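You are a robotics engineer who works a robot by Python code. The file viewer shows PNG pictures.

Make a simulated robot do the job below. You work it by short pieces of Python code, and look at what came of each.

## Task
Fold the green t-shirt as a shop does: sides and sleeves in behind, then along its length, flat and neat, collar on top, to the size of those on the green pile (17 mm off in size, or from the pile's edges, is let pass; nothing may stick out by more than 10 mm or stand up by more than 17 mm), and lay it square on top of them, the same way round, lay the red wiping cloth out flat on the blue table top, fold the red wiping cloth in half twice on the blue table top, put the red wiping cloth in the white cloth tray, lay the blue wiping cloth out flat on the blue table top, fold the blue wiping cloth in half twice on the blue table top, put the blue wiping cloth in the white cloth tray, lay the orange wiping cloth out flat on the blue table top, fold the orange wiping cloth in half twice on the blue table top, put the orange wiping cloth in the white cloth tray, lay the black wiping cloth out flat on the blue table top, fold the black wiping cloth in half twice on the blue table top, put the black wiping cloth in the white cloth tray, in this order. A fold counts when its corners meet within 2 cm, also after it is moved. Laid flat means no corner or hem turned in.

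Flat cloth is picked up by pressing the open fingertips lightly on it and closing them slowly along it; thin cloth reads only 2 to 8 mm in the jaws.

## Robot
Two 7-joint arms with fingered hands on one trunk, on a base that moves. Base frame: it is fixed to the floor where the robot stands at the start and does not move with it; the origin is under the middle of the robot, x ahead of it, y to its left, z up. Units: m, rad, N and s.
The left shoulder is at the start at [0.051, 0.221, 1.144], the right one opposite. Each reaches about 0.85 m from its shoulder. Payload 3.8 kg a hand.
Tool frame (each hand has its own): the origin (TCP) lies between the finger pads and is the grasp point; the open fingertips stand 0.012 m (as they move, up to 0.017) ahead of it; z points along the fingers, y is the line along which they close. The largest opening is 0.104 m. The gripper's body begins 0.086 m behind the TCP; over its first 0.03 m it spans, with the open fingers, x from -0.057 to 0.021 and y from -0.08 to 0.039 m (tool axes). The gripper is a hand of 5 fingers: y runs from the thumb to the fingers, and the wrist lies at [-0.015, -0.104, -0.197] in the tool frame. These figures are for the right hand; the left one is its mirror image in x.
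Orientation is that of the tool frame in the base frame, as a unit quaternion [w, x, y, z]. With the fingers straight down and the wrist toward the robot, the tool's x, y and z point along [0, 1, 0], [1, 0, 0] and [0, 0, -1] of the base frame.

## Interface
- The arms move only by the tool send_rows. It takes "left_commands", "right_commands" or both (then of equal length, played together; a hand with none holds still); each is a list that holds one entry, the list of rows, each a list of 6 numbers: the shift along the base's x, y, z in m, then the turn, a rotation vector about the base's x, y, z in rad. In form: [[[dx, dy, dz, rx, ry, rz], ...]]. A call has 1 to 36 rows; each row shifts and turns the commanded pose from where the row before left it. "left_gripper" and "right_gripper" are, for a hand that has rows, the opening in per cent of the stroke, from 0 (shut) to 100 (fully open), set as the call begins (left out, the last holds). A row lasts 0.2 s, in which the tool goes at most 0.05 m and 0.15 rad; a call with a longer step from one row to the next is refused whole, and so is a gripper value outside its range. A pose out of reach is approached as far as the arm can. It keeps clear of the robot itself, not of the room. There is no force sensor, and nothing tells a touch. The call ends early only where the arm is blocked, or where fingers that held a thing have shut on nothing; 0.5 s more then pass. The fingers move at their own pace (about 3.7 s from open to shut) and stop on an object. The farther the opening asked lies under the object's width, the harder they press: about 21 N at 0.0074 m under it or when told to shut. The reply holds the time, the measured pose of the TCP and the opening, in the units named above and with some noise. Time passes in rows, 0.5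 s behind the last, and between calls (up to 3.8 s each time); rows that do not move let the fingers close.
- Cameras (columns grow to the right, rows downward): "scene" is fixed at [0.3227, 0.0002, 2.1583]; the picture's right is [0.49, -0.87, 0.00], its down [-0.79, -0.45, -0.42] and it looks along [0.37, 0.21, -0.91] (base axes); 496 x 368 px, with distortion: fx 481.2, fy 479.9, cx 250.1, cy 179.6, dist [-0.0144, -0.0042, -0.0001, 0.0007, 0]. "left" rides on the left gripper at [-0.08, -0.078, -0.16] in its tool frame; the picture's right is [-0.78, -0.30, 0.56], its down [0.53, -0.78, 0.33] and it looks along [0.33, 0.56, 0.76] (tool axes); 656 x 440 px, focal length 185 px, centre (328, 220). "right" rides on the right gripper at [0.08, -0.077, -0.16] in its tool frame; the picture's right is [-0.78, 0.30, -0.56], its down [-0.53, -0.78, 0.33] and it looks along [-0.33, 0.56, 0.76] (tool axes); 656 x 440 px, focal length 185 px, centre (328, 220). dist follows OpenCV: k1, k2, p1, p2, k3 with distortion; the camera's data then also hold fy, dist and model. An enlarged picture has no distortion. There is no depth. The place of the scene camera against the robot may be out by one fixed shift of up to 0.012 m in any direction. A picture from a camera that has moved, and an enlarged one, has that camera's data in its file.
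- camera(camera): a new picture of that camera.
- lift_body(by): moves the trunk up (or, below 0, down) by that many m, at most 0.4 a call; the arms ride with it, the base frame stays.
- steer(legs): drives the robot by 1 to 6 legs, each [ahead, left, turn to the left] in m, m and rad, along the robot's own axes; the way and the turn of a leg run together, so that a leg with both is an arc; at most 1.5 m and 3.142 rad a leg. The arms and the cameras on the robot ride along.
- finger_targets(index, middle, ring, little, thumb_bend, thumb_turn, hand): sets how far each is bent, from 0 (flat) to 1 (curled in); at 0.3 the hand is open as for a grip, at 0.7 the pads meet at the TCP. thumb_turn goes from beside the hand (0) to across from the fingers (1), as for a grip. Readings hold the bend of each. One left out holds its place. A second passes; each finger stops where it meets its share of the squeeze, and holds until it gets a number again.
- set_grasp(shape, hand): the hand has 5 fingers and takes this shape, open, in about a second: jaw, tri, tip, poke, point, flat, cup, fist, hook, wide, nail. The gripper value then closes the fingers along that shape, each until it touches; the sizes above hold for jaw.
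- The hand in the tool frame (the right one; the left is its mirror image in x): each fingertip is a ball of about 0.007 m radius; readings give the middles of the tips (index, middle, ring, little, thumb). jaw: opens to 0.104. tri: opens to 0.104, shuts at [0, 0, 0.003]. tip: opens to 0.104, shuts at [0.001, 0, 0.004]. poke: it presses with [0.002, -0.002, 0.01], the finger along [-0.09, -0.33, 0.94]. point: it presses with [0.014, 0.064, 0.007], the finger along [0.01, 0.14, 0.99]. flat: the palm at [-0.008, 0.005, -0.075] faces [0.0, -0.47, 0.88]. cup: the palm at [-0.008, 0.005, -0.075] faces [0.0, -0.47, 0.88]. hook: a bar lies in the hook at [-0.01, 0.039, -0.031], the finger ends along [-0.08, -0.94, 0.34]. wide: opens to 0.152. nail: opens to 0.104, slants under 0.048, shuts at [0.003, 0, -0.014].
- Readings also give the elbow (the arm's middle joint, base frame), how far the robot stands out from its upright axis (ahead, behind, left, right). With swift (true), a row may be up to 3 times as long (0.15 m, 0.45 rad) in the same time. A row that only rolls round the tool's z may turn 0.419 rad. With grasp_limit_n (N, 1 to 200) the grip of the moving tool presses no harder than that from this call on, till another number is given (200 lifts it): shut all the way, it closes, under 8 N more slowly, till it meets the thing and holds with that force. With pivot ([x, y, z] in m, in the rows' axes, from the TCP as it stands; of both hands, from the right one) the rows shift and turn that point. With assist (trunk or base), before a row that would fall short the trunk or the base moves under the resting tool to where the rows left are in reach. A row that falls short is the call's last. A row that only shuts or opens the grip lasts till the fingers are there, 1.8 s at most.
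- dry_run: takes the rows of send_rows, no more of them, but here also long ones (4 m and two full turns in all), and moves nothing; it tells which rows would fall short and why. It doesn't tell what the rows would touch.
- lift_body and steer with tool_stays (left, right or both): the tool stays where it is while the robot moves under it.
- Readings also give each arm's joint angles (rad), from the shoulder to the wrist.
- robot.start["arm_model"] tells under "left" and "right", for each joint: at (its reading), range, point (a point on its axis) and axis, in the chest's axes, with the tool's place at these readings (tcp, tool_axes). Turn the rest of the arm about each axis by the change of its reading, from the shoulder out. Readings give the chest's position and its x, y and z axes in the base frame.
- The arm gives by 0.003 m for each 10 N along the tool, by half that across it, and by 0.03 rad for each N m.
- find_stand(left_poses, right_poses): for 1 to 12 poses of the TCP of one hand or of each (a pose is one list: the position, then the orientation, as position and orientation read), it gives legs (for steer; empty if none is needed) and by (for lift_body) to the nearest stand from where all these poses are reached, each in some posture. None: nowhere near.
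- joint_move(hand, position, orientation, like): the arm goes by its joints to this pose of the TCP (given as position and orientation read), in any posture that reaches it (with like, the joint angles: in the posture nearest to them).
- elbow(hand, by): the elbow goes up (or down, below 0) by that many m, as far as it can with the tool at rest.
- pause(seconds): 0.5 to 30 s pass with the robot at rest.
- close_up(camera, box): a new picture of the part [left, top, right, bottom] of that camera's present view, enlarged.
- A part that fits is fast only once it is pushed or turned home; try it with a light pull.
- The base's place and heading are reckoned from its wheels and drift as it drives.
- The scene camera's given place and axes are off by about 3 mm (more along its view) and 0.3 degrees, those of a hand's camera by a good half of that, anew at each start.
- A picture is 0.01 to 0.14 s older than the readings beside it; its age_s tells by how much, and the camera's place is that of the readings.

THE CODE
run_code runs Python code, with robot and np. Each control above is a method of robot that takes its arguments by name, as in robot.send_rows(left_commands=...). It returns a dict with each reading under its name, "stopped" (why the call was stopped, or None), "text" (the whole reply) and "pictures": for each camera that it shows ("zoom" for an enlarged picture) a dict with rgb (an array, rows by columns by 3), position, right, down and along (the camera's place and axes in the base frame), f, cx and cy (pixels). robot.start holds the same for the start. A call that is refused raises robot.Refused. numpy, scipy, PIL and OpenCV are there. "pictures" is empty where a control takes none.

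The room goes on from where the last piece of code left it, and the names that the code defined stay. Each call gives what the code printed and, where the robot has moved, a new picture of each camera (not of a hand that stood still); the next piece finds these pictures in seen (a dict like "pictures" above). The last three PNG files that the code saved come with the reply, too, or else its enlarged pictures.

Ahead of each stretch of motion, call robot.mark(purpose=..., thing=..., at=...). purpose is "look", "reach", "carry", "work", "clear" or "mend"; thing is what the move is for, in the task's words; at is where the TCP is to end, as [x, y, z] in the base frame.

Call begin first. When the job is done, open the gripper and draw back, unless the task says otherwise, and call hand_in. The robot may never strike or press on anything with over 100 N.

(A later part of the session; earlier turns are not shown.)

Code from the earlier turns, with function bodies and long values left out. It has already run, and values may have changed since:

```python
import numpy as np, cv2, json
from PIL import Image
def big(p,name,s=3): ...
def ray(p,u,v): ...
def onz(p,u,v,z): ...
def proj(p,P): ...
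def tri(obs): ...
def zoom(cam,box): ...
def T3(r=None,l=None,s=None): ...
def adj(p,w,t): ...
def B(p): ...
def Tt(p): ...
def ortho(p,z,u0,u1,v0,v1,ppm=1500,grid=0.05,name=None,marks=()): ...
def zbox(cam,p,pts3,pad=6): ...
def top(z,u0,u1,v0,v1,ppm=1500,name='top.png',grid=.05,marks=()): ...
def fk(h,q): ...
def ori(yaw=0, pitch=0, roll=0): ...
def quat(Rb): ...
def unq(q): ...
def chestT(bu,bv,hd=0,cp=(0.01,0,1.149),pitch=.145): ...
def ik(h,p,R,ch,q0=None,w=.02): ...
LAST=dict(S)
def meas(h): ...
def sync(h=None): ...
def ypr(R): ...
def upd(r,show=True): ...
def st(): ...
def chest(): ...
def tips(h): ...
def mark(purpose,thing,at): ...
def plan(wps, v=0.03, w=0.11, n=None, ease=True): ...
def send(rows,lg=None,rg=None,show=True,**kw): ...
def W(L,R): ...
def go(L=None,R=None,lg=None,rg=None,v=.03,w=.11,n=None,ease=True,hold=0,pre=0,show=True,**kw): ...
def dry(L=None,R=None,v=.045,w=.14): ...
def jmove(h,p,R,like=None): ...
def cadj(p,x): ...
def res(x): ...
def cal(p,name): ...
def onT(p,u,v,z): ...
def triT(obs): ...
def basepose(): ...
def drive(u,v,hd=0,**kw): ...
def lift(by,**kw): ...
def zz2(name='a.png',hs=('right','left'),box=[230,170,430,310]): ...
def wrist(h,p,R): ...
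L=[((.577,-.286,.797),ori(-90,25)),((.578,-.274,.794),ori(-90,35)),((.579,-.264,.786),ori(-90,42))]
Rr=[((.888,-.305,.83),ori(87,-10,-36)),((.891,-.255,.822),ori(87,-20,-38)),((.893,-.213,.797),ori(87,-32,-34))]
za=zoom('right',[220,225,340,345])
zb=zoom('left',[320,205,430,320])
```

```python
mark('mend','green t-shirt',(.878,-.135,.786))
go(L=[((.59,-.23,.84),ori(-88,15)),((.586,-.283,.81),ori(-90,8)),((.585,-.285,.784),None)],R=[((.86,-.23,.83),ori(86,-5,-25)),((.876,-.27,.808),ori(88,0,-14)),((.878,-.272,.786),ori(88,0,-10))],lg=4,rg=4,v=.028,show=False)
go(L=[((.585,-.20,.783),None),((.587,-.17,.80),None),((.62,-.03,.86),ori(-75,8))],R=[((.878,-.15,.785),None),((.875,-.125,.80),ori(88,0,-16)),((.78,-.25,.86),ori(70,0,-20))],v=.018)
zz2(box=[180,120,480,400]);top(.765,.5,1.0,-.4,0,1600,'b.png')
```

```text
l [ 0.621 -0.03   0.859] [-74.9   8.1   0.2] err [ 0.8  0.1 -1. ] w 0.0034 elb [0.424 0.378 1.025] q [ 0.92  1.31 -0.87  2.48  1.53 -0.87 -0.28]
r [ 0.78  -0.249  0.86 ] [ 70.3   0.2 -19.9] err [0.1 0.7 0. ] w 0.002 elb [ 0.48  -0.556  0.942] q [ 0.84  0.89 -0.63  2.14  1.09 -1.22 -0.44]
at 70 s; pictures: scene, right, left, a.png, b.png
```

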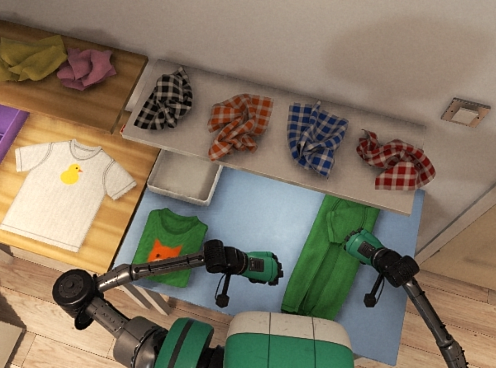

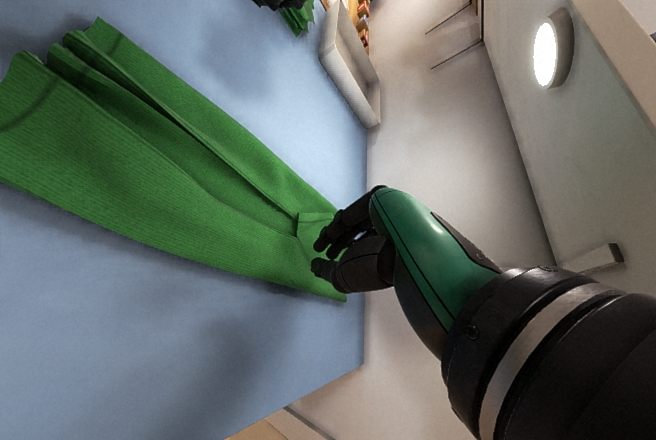

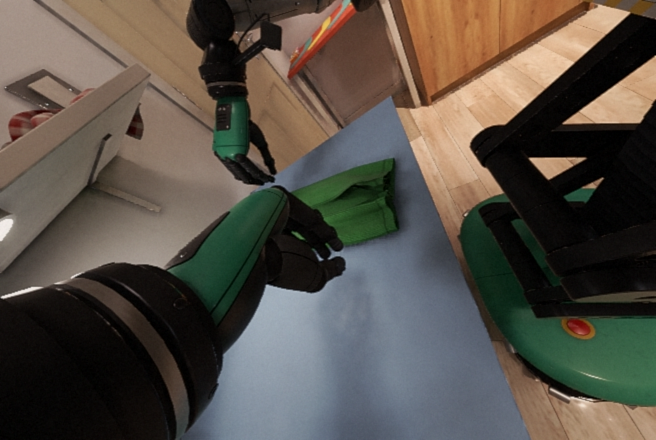

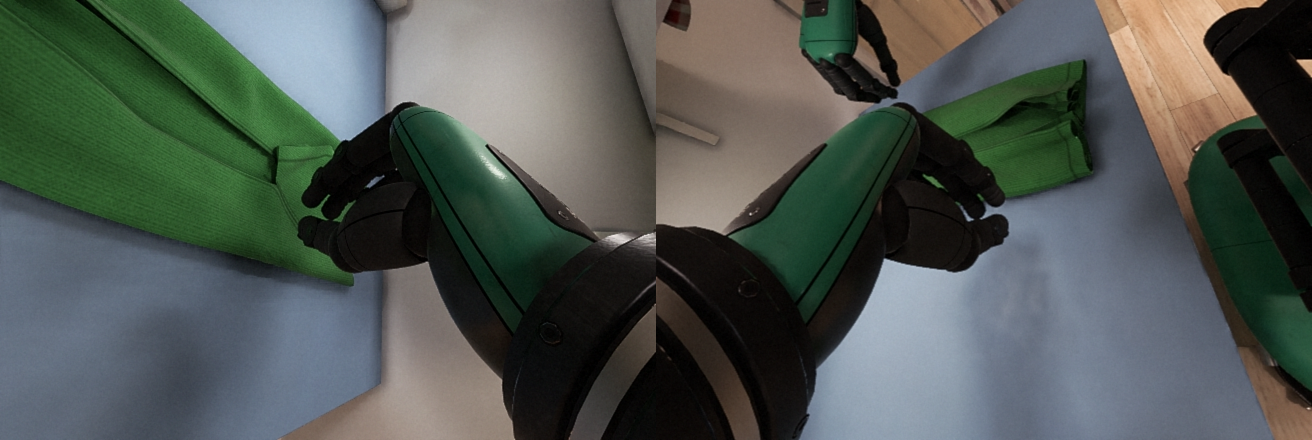

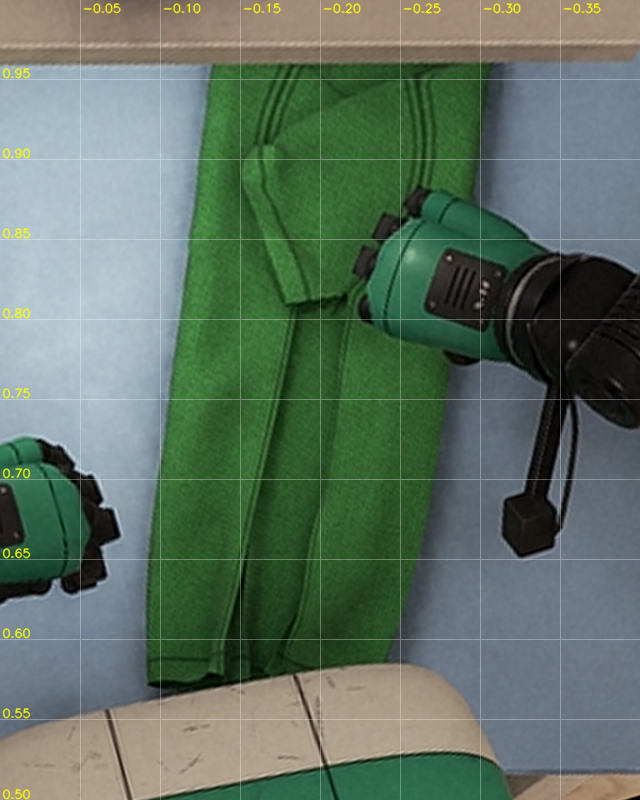

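```python
za=zoom('right',[0,0,200,150]);zb=zoom('left',[310,150,440,250])
Image.fromarray(np.hstack([za['rgb'],zb['rgb']])).save('a.png')
Image.fromarray(np.hstack([ortho(za,.765,.52,.74,-.28,-.06,2800,.02),ortho(zb,.765,.52,.74,-.28,-.06,2800,.02)])).save('b.png')
```

```text
at 70 s; pictures: a.png, b.png
```

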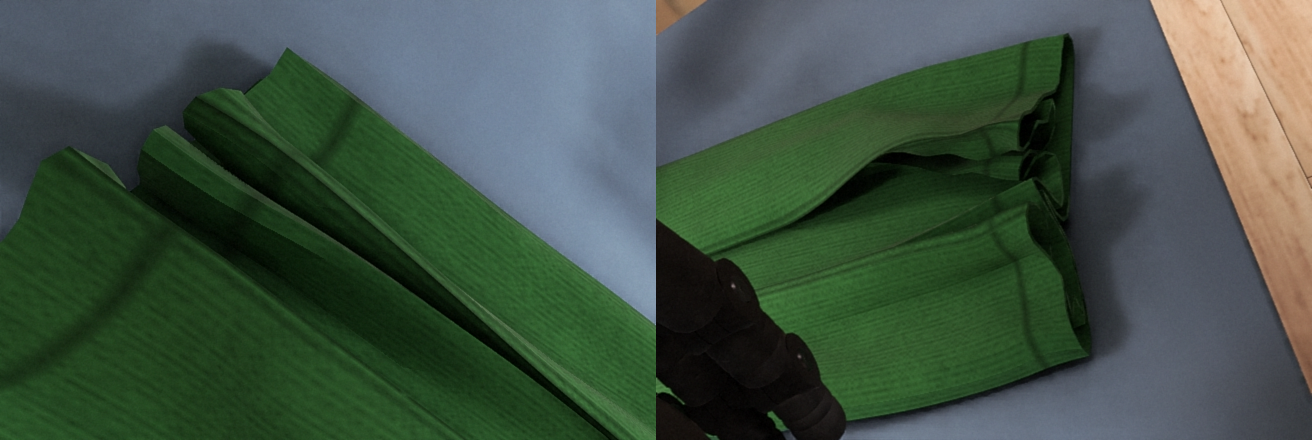

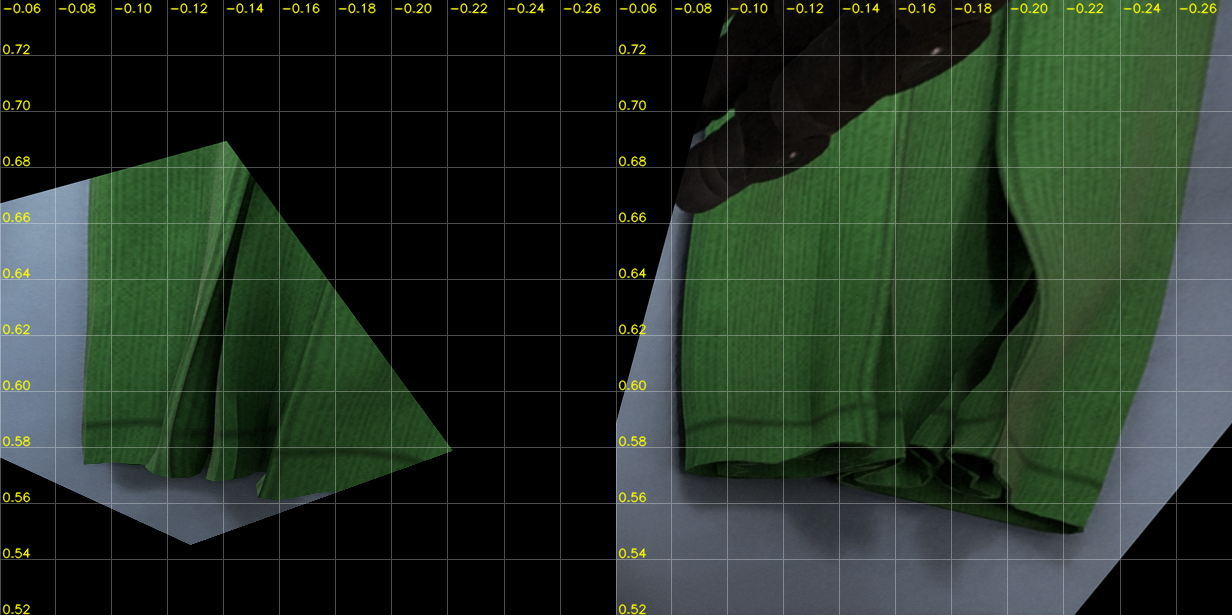

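```python
mark('reach','green t-shirt',(.615,-.108,.773))
drive(.12,-.18)
go(L=[((.58,-.10,.83),ori(-65,6)),((.615,-.108,.80),ori(-65,4)),((.615,-.108,.773),None)],R=[((.605,-.26,.83),ori(60,4,-5)),((.598,-.222,.80),ori(55,4)),((.598,-.222,.773),None)],v=.02)
print(tips('left'),tips('right'))
zz2(box=[200,150,480,400])
```

```text
l [ 0.468 -0.092  0.859] [-75.   8.   0.] err [0. 0. 0.] w 0.0034 elb [0.272 0.316 1.025] q [ 0.92  1.31 -0.87  2.48  1.52 -0.87 -0.28]
r [ 0.627 -0.312  0.86 ] [ 70.1   0.2 -20. ] err [0. 0. 0.] w 0.002 elb [ 0.326 -0.617  0.942] q [ 0.84  0.89 -0.63  2.14  1.09 -1.22 -0.44]
base [ 0.12  -0.178 -0.001] [0.55, 0.34, 0.57, 0.52]
l [ 0.615 -0.108  0.774] [-65.    4.2  -0.1] err [ 0.2 -0.4  1.3] w 0.0042 elb [0.353 0.244 0.949] q [ 0.99  0.86 -1.    1.91  1.28 -0.96 -0.3 ]
r [ 0.598 -0.222  0.773] [55.   4.3  0. ] err [-0.4 -0.2  0.5] w 0.0025 elb [ 0.327 -0.566  0.886] q [ 0.72  0.66 -0.76  2.03  0.9  -1.14 -0.06]
[[ 0.614 -0.119  0.771]
 [ 0.629 -0.112  0.771]
 [ 0.644 -0.104  0.775]
 [ 0.659 -0.1    0.788]
 [ 0.612 -0.1    0.771]] [[ 0.598 -0.211  0.77 ]
 [ 0.613 -0.221  0.77 ]
 [ 0.626 -0.23   0.774]
 [ 0.639 -0.238  0.786]
 [ 0.592 -0.23   0.77 ]]
at 75 s; pictures: scene, right, left, a.png
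```

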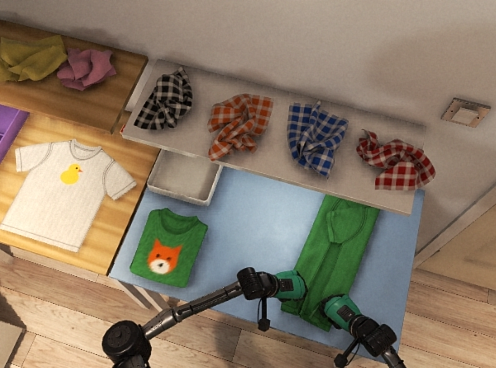

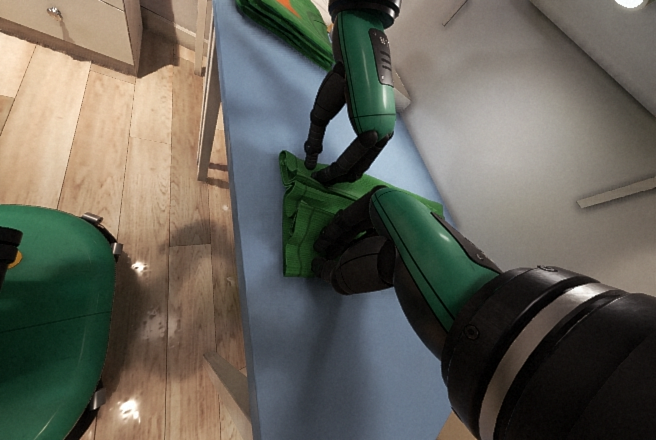

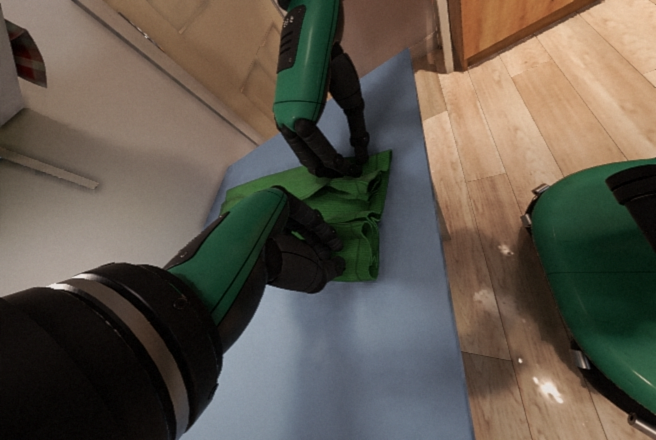

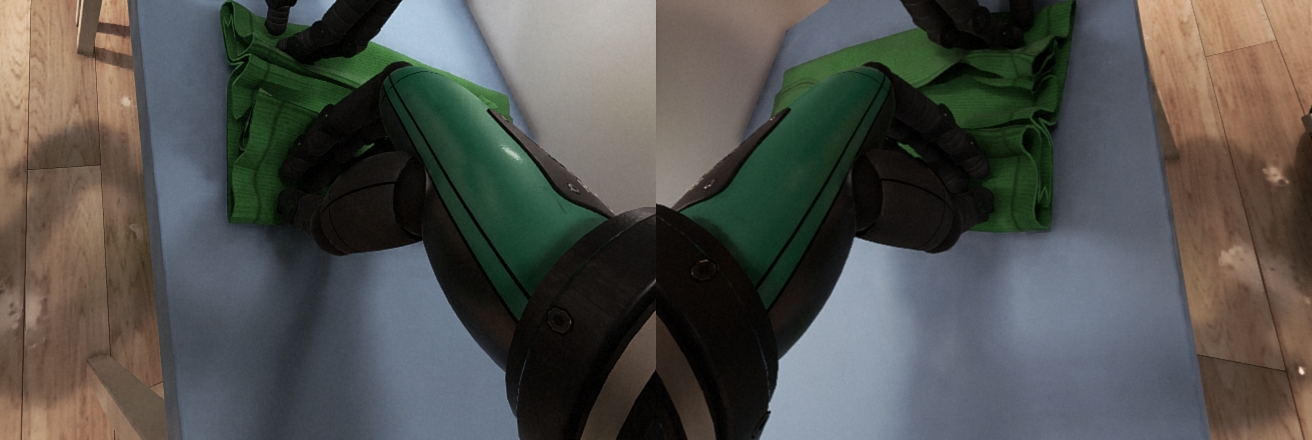

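```python
mark('work','green t-shirt',(.568,-.265,.773))
go(L=[((.611,-.102,.773),None),((.577,-.119,.773),ori(-61,4))],R=[((.589,-.244,.772),None),((.566,-.263,.772),ori(59,4))],v=.008)
zz2(box=[200,150,480,400]);top(.765,.48,1.0,-.4,0,1500,'b.png')
```

```text
l [ 0.577 -0.119  0.774] [-61.1   4.1   0.1] err [-0.2  0.3  1. ] w 0.0031 elb [0.337 0.257 0.95 ] q [ 0.94  0.92 -1.02  2.08  1.12 -0.94 -0.07]
r [ 0.566 -0.264  0.773] [58.8  4.2  0.1] err [-0.  -0.9  0.6] w 0.005 elb [ 0.293 -0.608  0.906] q [ 0.62  0.84 -0.68  2.14  1.04 -1.09 -0.16]
at 77 s; pictures: scene, right, left, a.png, b.png
```

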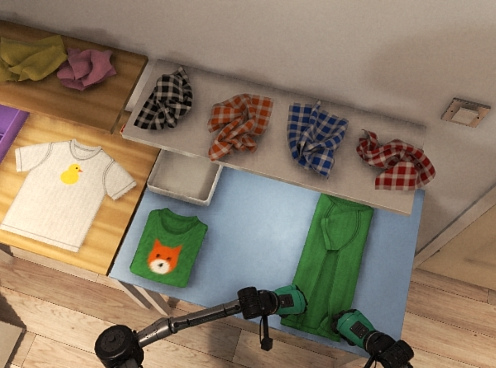

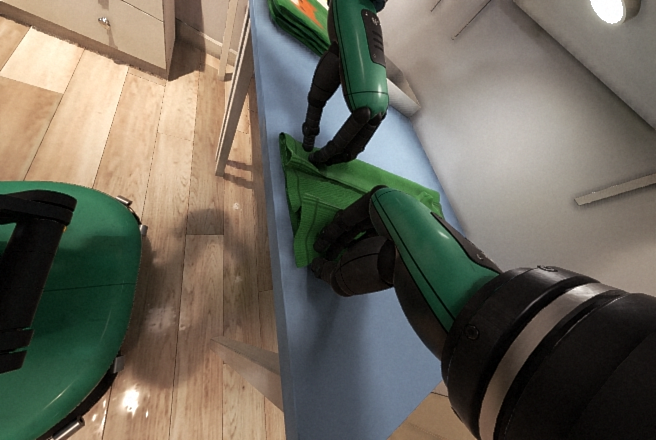

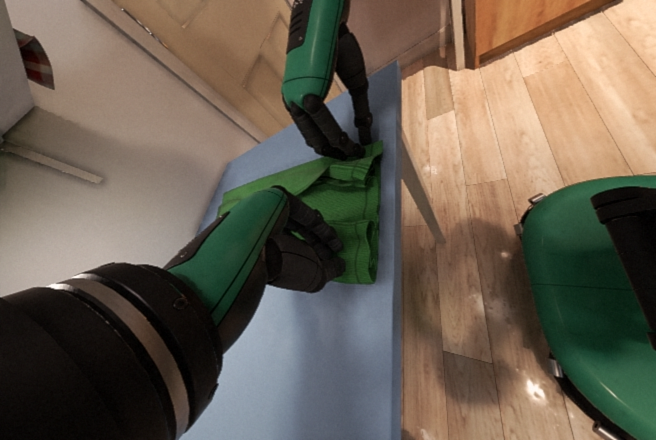

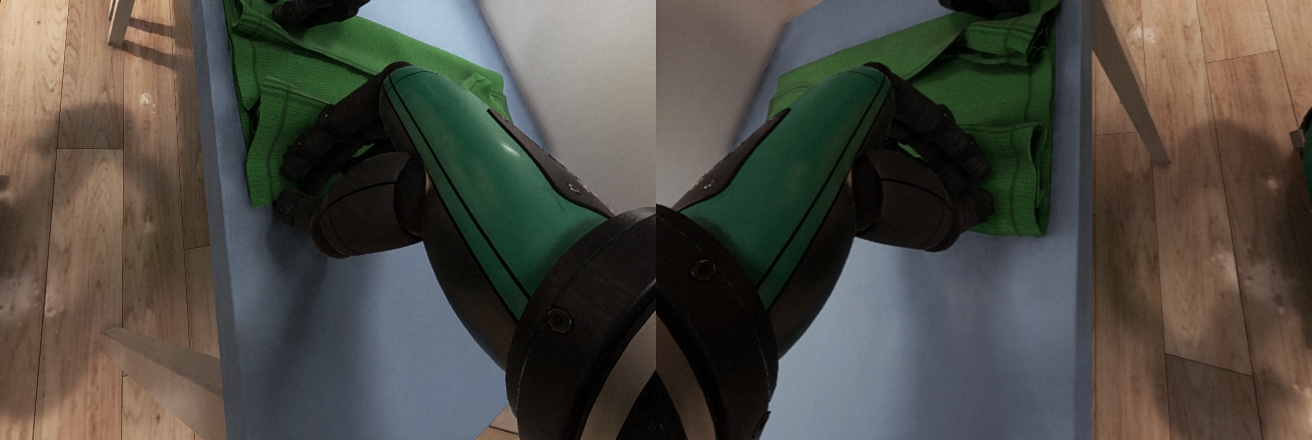

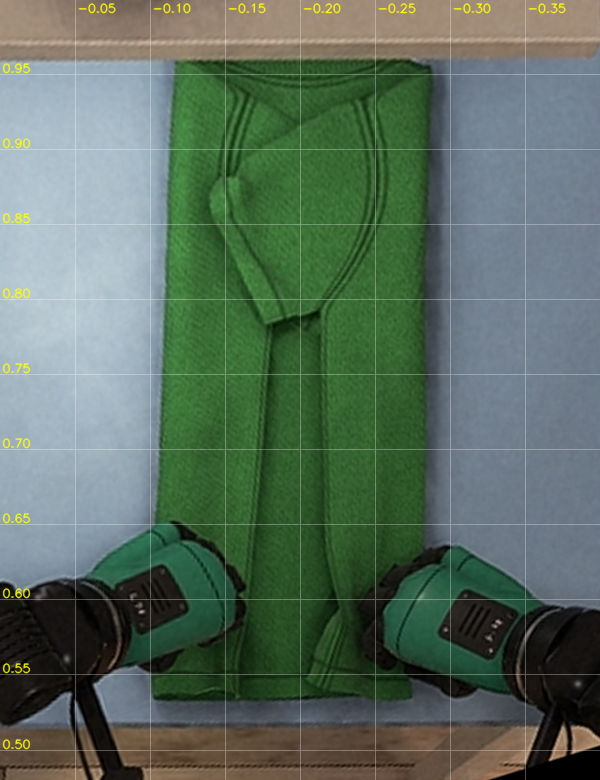

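```python
mark('work','green t-shirt',(.531,-.265,.773))
go(L=[((.541,-.122,.773),ori(-60,4))],R=[((.531,-.265,.772),ori(60,4))],v=.01,show=False)
Lp=((.45,-.085,.775),ori(-35,65));Rp=((.45,-.30,.775),ori(35,65))
for h,x in(('left',Lp),('right',Rp)): print(ik(h,*x,chest(),LAST[h+'_joint angles']))
L=[((.541,-.12,.795),ori(-60,8)),((.50,-.10,.805),ori(-48,35)),Lp];Rr=[((.531,-.267,.795),ori(60,8)),((.495,-.285,.805),ori(48,35)),Rp]
dry(L,Rr)
```

```text
(array([-0.028,  1.195, -1.04 ,  2.203,  1.061,  0.954, -0.65 ]), np.float64(0.00011728175327134992), array([0.177, 0.303, 0.957]), array([0.276, 0.055, 0.764]))
(array([-0.389,  1.149, -0.628,  2.195,  0.885,  0.871, -0.47 ]), np.float64(4.083254684119926e-05), array([ 0.133, -0.661,  0.962]), array([ 0.276, -0.44 ,  0.764]))
every row is in reach
left fingertips at the last pose, as now bent (base frame): [[0.461, 0.005, 0.781], [0.467, 0.021, 0.781], [0.47, 0.038, 0.78], [0.467, 0.056, 0.787], [0.458, 0.013, 0.771]]
right fingertips at the last pose, as now bent (base frame): [[0.504, -0.187, 0.782], [0.517, -0.198, 0.782], [0.527, -0.213, 0.784], [0.531, -0.23, 0.79], [0.503, -0.198, 0.765]]
at 79 s; pictures: scene, right, left
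```

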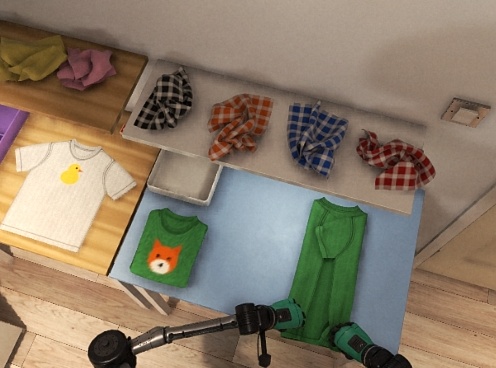

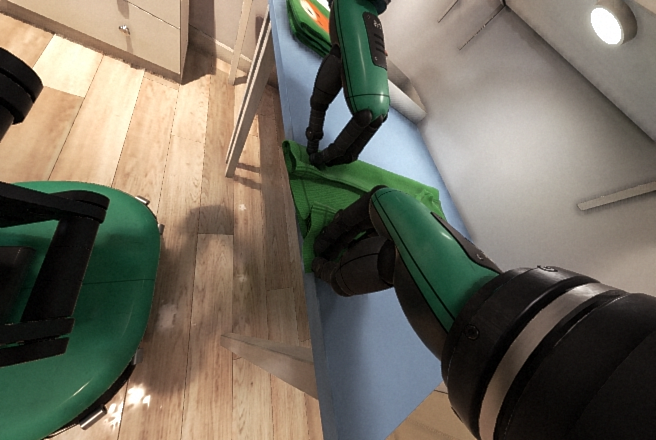

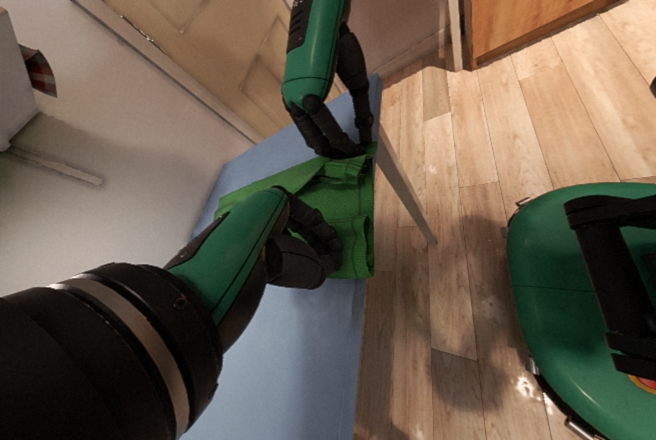

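```python
Lp=((.465,-.115,.762),ori(0,75,-25));Rp=((.465,-.266,.762),ori(0,75,25))
for h,x in(('left',Lp),('right',Rp)): print(ik(h,*x,chest(),LAST[h+'_joint angles']))
L=[((.541,-.12,.80),ori(-57,8)),((.49,-.108,.81),ori(-35,40,-12)),Lp];Rr=[((.531,-.267,.80),ori(57,8)),((.485,-.275,.81),ori(35,40,12)),Rp]
dry(L,Rr)
mark('reach','green t-shirt',Rp[0])
go(L=L[:1],R=Rr[:1],v=.015,show=False)
go(L[1:],Rr[1:],lg=50,rg=50,v=.025)
zs_=zz2(box=[200,150,480,400]);top(.762,.44,.96,-.4,0,1500,'b.png')
```

```text
(array([ 0.126,  0.88 , -1.241,  1.966,  1.058,  1.234, -0.716]), np.float64(1.4247195524660501e-05), array([0.185, 0.248, 0.88 ]), array([ 0.271, -0.018,  0.706]))
(array([-0.166,  0.833, -0.891,  1.976,  0.865,  1.095, -0.554]), np.float64(1.5197502028282664e-05), array([ 0.129, -0.602,  0.882]), array([ 0.271, -0.363,  0.706]))
left hand would fall short: row 11 (row 11: the arm would meet the robot's body; short by 0.013 m and 0.122 rad; the last pose is in reach with the trunk moved by -0.1 m; with assist the robot looks for a place from which the rows are in reach)
right hand would fall short: row 11 (row 11: the arm would meet the robot's body; short by 0.009 m and 0.087 rad; the last pose is in reach with the trunk moved by -0.1 m; with assist the robot looks for a place from which the rows are in reach)
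left fingertips at the last pose, as now bent (base frame): [[0.482, -0.018, 0.77], [0.486, -0.003, 0.768], [0.485, 0.014, 0.763], [0.477, 0.031, 0.767], [0.479, -0.014, 0.757]]
right fingertips at the last pose, as now bent (base frame): [[0.513, -0.152, 0.771], [0.523, -0.166, 0.77], [0.53, -0.182, 0.769], [0.53, -0.201, 0.771], [0.511, -0.159, 0.752]]
l [ 0.467 -0.113  0.775] [-11.1  69.7 -17. ] err [ 1.6  2.3 13.1] w 0.0512 elb [-0.017  0.056  0.882] q [-0.68  0.07 -0.16  2.11 -0.47  0.7   0.48]
r [ 0.465 -0.268  0.771] [ 8.  71.4 19.3] err [ 0.1 -1.8  9. ] w 0.0501 elb [ 0.028 -0.533  0.882] q [-0.56  0.51 -0.37  2.08  0.3   0.74 -0.1 ]
at 84 s; pictures: scene, right, left, a.png, b.png
```

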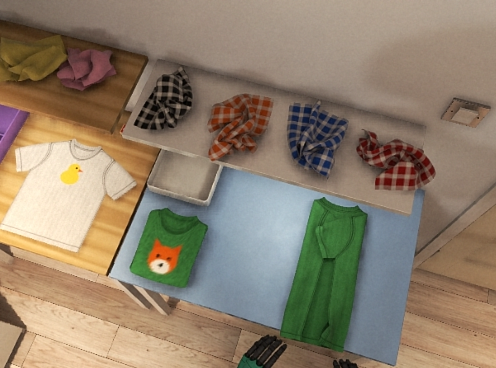

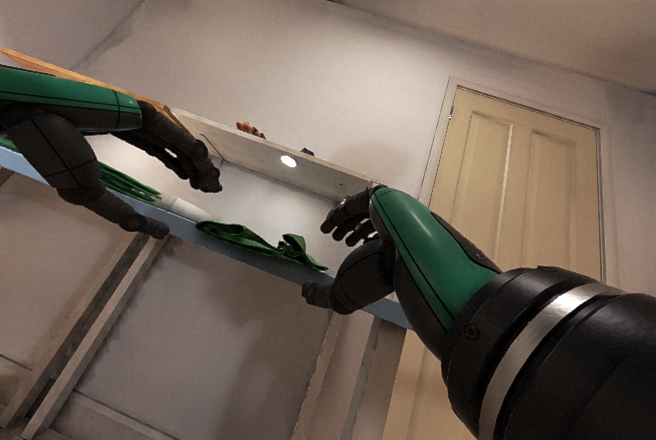

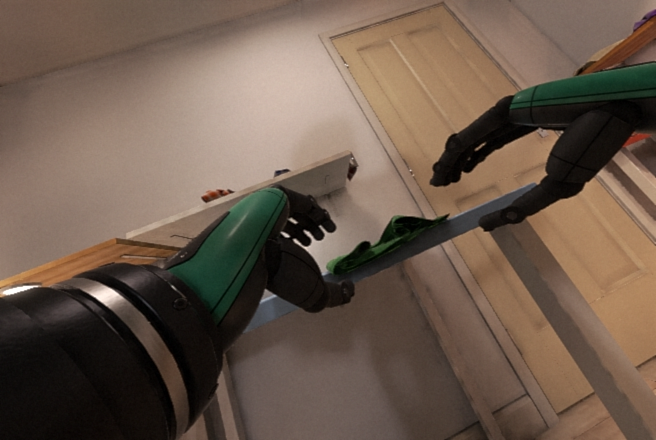

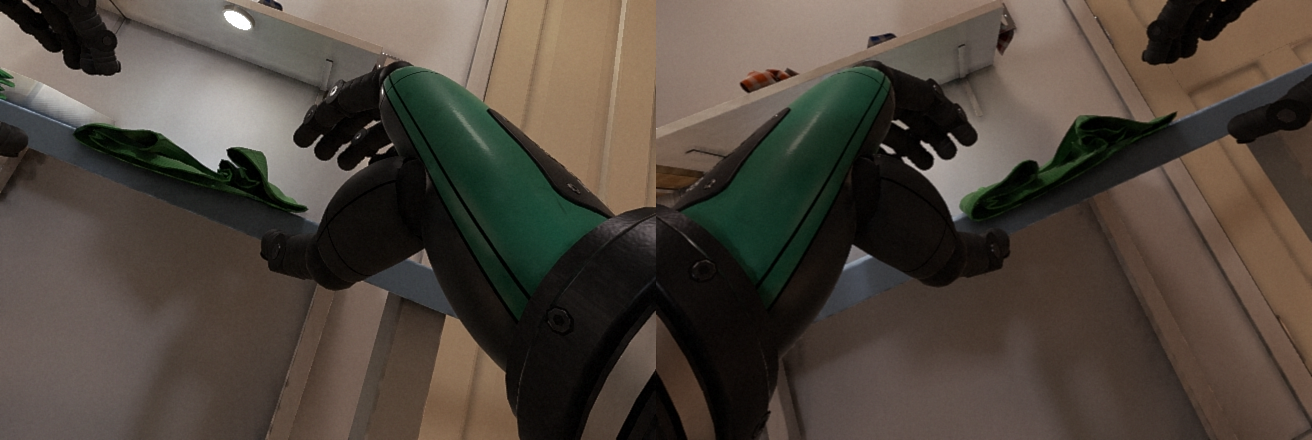

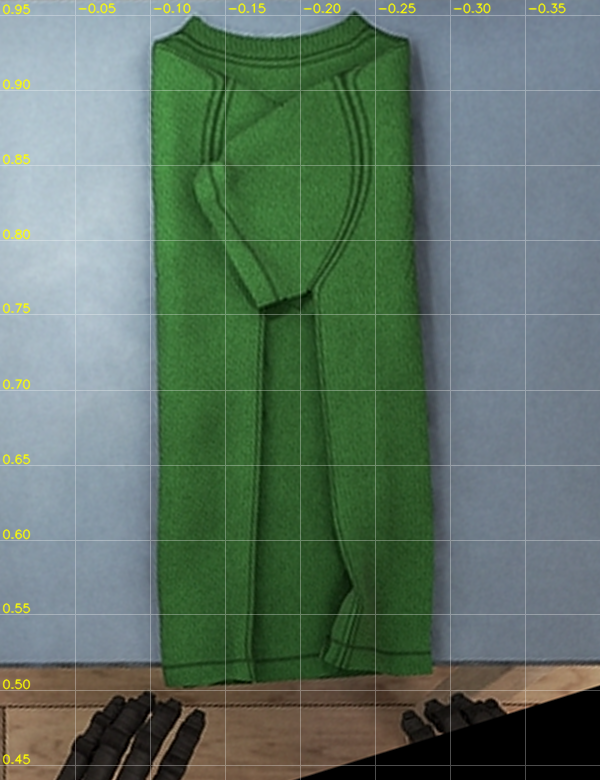

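```python
sync()
def dry(L=None,R=None,v=.045,w=.14):
    rows=plan(W(L,R),v,w,None,False)
    if len(next(iter(rows.values())))>36: rows=plan(W(L,R),v*2,w*2,None,False)
    r=robot.dry_run(**{h+'_commands':[x[:36].tolist()] for h,x in rows.items()});t=r['text']
    ok='every row is in reach' in t
    print('dry ok' if ok else '\n'.join(l for l in t.split('\n') if 'fingertips' not in l));return ok
RL=ori(0,60,-18);RR=ori(0,60,18)
L=[((.50,-.128,.764),RL),((.514,-.128,.757),RL)];Rr=[((.50,-.268,.766),RR),((.516,-.268,.759),RR)]
if dry(L,Rr):
    go(L,Rr,v=.015);print(tips('left'),tips('right'));zs_=zz2(box=[200,150,480,400])
```

```text
dry ok
l [ 0.514 -0.128  0.757] [  0.5  60.1 -18.8] err [ 0.1  0.1 -0.2] w 0.0512 elb [0.003 0.025 0.866] q [-0.59 -0.03 -0.27  2.1  -0.29  0.39  0.23]
r [ 0.516 -0.268  0.759] [-0.3 60.1 18.6] err [ 0.5 -0.1  0. ] w 0.0501 elb [ 0.019 -0.469  0.86 ] q [-0.53  0.26 -0.31  2.13  0.38  0.4  -0.24]
[[ 0.532 -0.134  0.784]
 [ 0.536 -0.119  0.782]
 [ 0.538 -0.101  0.78 ]
 [ 0.534 -0.084  0.787]
 [ 0.5   -0.129  0.725]] [[ 0.535 -0.262  0.787]
 [ 0.539 -0.277  0.784]
 [ 0.54  -0.295  0.783]
 [ 0.535 -0.313  0.79 ]
 [ 0.502 -0.267  0.729]]
at 85 s; pictures: scene, right, left, a.png
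```

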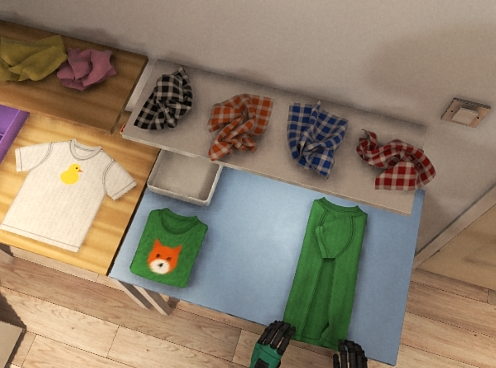

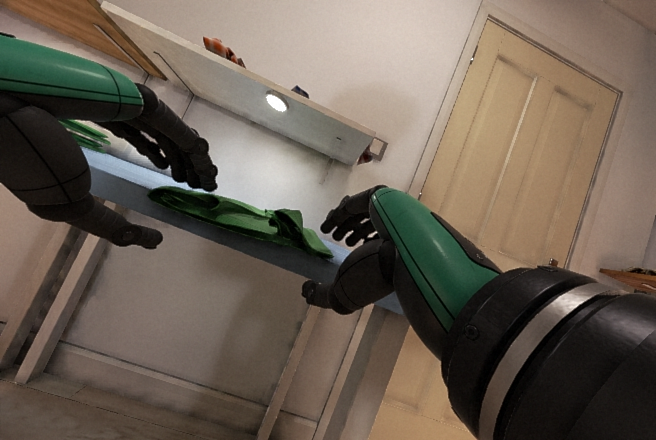

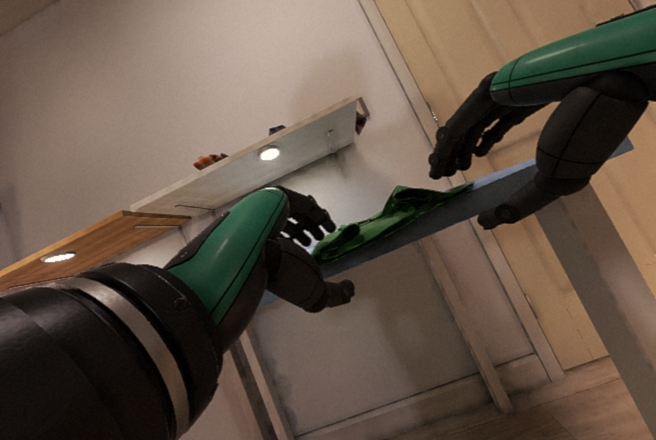

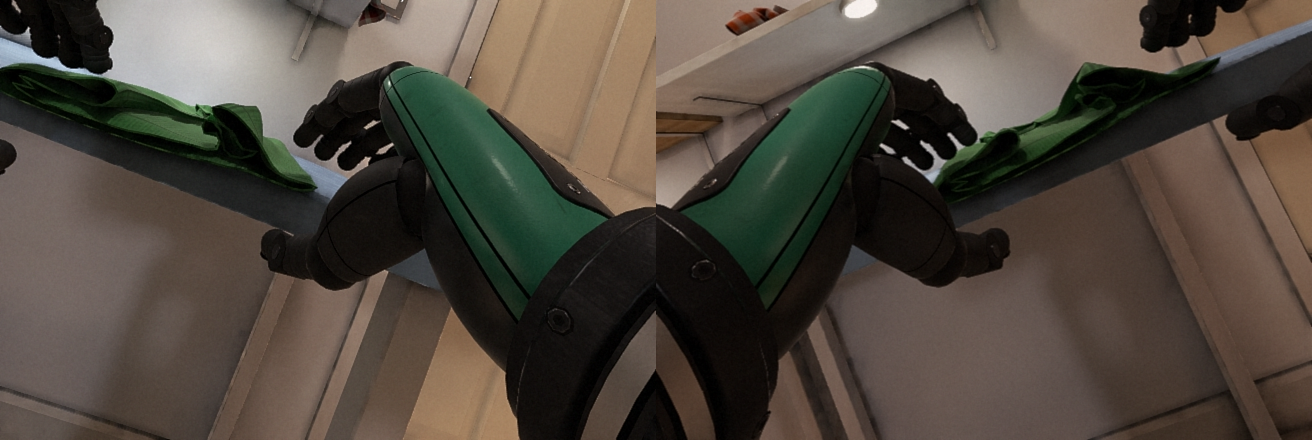

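```python
go(L=[((.514,-.128,.7445),None)],R=[((.516,-.268,.7445),None)],v=.007)
mark('work','green t-shirt',(.508,-.268,.768))
go(L=[((.510,-.128,.767),None)],R=[((.507,-.268,.767),None)],lg=0,rg=0,n=9,ease=False,hold=2)
print(tips('left'),tips('right'));zs_=zz2(box=[200,170,440,330])
```

```text
l [ 0.514 -0.128  0.745] [  0.5  60.2 -18.8] err [-0.4  0.1  0.2] w 0.0518 elb [0.007 0.03  0.861] q [-0.57 -0.01 -0.28  2.06 -0.21  0.42  0.17]
r [ 0.516 -0.269  0.745] [-0.2 60.2 18.4] err [-0.  -0.7  0.1] w 0.0501 elb [ 0.023 -0.471  0.857] q [-0.52  0.27 -0.32  2.08  0.38  0.44 -0.23]
l [ 0.51  -0.129  0.769] [  0.3  60.5 -18.5] err [-0.  -0.7  2.4] w 0.0 elb [-0.002  0.032  0.868] q [-0.61  0.   -0.29  2.15 -0.22  0.37  0.16]
r [ 0.507 -0.268  0.766] [-0.2 60.2 18.4] err [ 0.1 -0.1 -0.7] w 0.0 elb [ 0.009 -0.47   0.867] q [-0.58  0.27 -0.31  2.17  0.37  0.4  -0.24]
[[ 0.515 -0.136  0.774]
 [ 0.522 -0.119  0.772]
 [ 0.519 -0.102  0.766]
 [ 0.513 -0.085  0.77 ]
 [ 0.508 -0.13   0.76 ]] [[ 0.507 -0.261  0.765]
 [ 0.515 -0.276  0.764]
 [ 0.516 -0.294  0.761]
 [ 0.51  -0.311  0.767]
 [ 0.507 -0.268  0.76 ]]
at 90 s; pictures: scene, right, left, a.png
```

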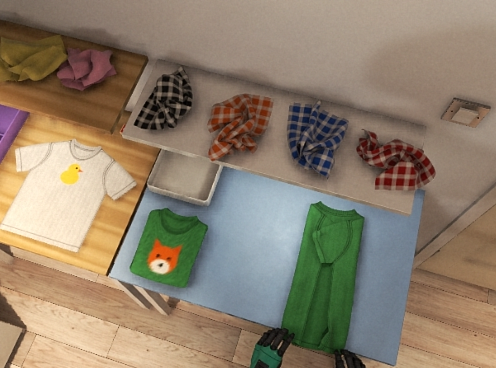

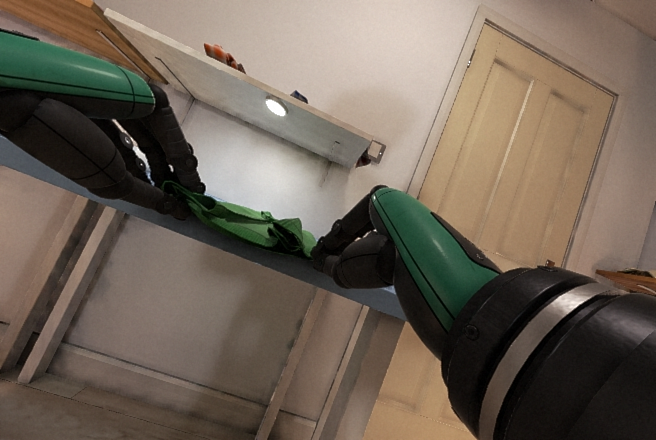

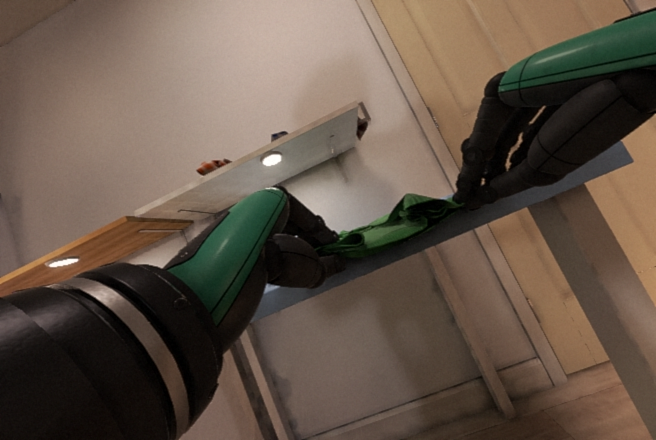

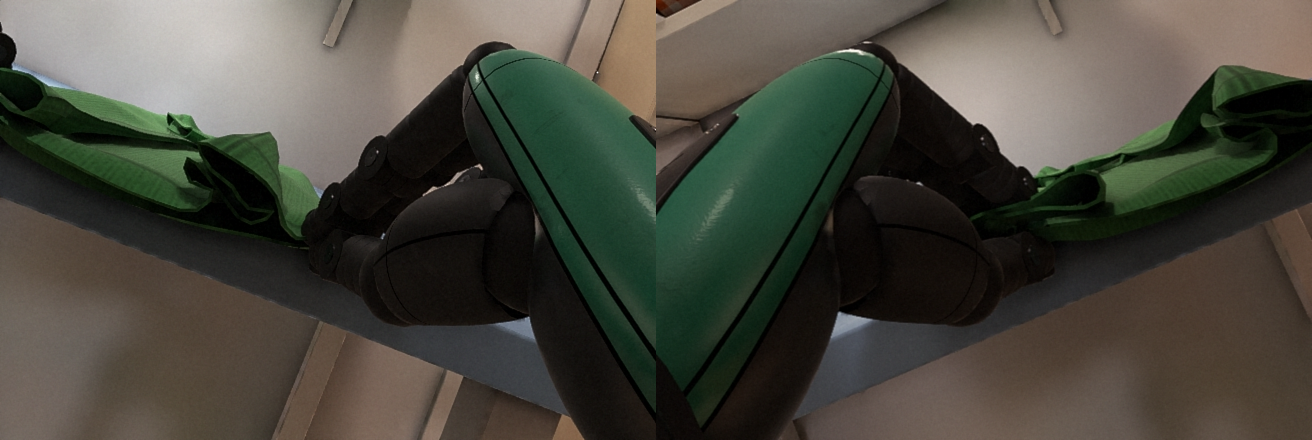

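```python
L=[((.50,-.126,.785),ori(0,57,-18)),((.475,-.124,.83),ori(0,48,-20)),((.462,-.124,.865),ori(0,40,-20))]
Rr=[((.497,-.268,.785),ori(0,57,18)),((.472,-.266,.83),ori(0,48,20)),((.459,-.266,.865),ori(0,40,20))]
mark('work','green t-shirt',Rr[-1][0])
if dry(L,Rr):
    go(L,Rr,v=.014);zs_=zz2(box=[150,130,500,400]);top(.762,.44,.96,-.4,0,1500,'b.png')
```

```text
left hand would fall short: row 2, 3 (row 2: joint 4 at its end (1 is at the shoulder); short by 0.011 m and 0.035 rad; the last pose is in reach with the trunk moved by 0.1 m; with assist the robot looks for a place from which the rows are in reach)
right hand would fall short: row 2, 3 (row 2: joint 4 at its end (1 is at the shoulder); short by 0.016 m and 0.052 rad; the last pose is in reach with the trunk moved by 0.1 m; with assist the robot looks for a place from which the rows are in reach)
at 90 s; pictures: scene
```

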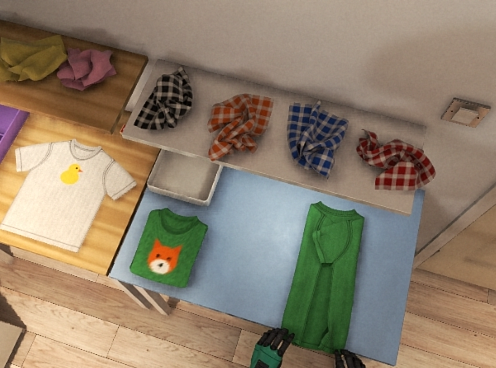

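```python
mark('work','green t-shirt',(.49,-.266,.88))
go(L=[((.503,-.127,.778),None)],R=[((.50,-.268,.778),None)],n=2,show=False)
lift(.1)
zs_=zz2(box=[150,130,500,400]);top(.762,.44,.96,-.4,0,1500,'b.png')
```

```text
l [ 0.504 -0.128  0.877] [ -0.3  59.9 -17.9] err [0. 0. 0.] w 0.0 elb [-0.012  0.045  0.958] q [-0.63  0.04 -0.3   2.12 -0.06  0.3   0.04]
r [ 0.501 -0.268  0.876] [ 0.5 60.1 17.6] err [0. 0. 0.] w 0.0 elb [-0.009 -0.453  0.96 ] q [-0.62  0.2  -0.28  2.14  0.25  0.32 -0.13]
[ 0.119 -0.18   1.2  ] [ 0.996 -0.004 -0.092] [-0.272, 0.185]
at 93 s; pictures: scene, right, left, a.png, b.png
```

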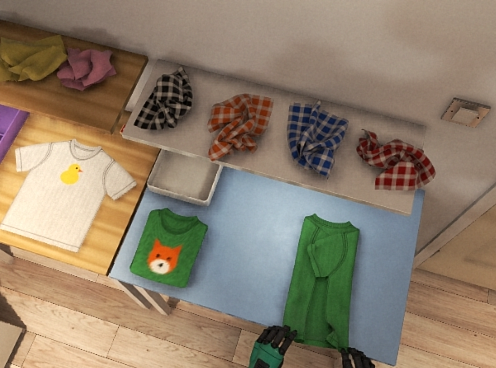

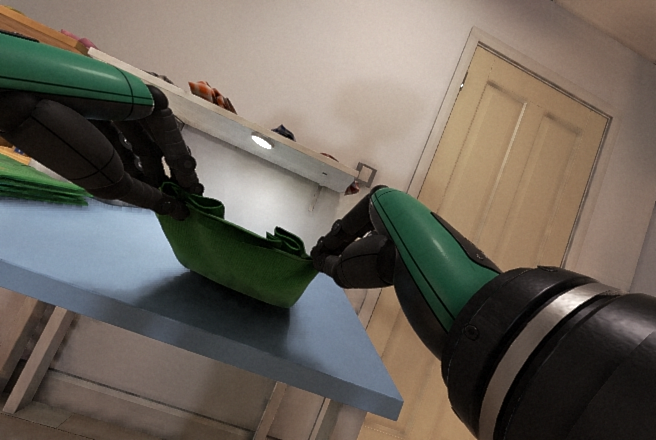

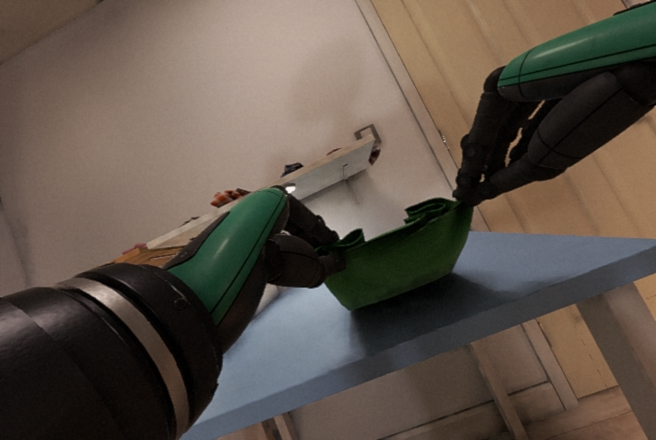

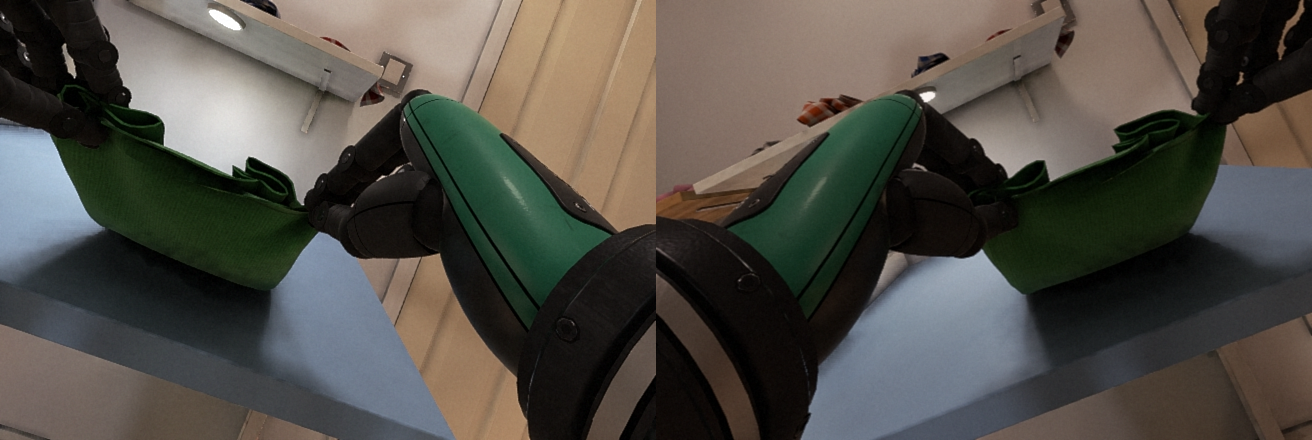

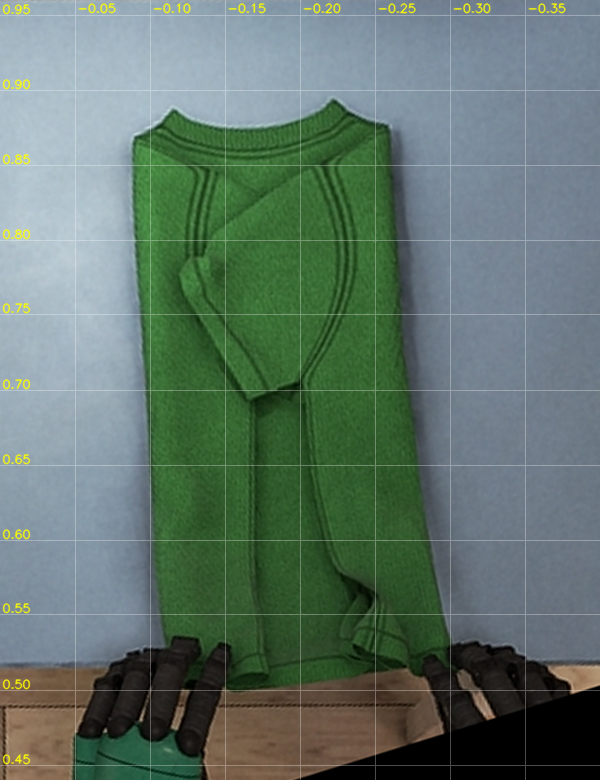

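```python
L=[((.515,-.124,.915),ori(0,35,-20)),((.525,-.122,.955),ori(0,12,-22)),((.60,-.118,.955),ori(0,0,-22))]
Rr=[((.514,-.265,.913),ori(0,35,20)),((.527,-.263,.953),ori(0,12,22)),((.605,-.259,.953),ori(0,0,22))]
if dry(L,Rr):
    go(L,Rr,v=.02);zs_=zz2(box=[150,130,500,400]);top(.762,.44,.96,-.4,0,1500,'b.png')
```

```text
left hand would fall short: row 6, 7 (row 6: joint 4 at its end (1 is at the shoulder); short by 0.008 m and 0.052 rad; another posture of the arm reaches the last pose; with assist the robot looks for a place from which the rows are in reach)
right hand would fall short: row 6, 7 (row 6: joint 4 at its end (1 is at the shoulder); short by 0.015 m and 0.105 rad; another posture of the arm reaches the last pose; with assist the robot looks for a place from which the rows are in reach)
at 93 s; pictures: scene
```

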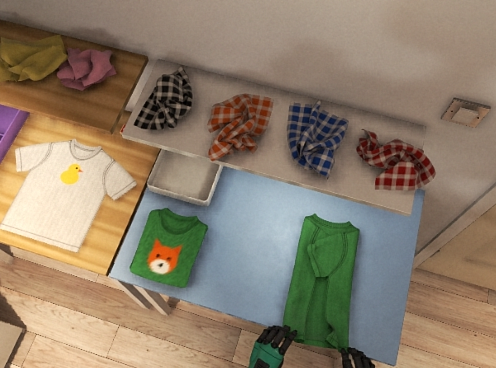

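```python
L=[((.532,-.124,.92),ori(0,30,-20)),((.565,-.122,.968),ori(0,10,-22)),((.61,-.118,.965),ori(0,0,-22))]
Rr=[((.532,-.265,.918),ori(0,30,20)),((.567,-.263,.966),ori(0,10,22)),((.614,-.259,.963),ori(0,0,22))]
if dry(L,Rr):
    go(L,Rr,v=.02);zs_=zz2(box=[150,130,500,400]);top(.762,.44,.96,-.4,0,1500,'b.png')
```

```text
dry ok
l [ 0.609 -0.118  0.966] [  0.5   0.1 -22. ] err [-1.1  0.3  1.2] w 0.0 elb [0.274 0.065 0.928] q [ 0.4   0.11 -0.27  2.12  0.28 -1.63  0.57]
r [ 0.613 -0.26   0.964] [-0.4 -0.2 21.8] err [-0.8 -0.7  0.8] w 0.0 elb [ 0.274 -0.44   0.931] q [ 0.41  0.16 -0.25  2.1   0.34 -1.62  0.56]
at 96 s; pictures: scene, right, left, a.png, b.png
```

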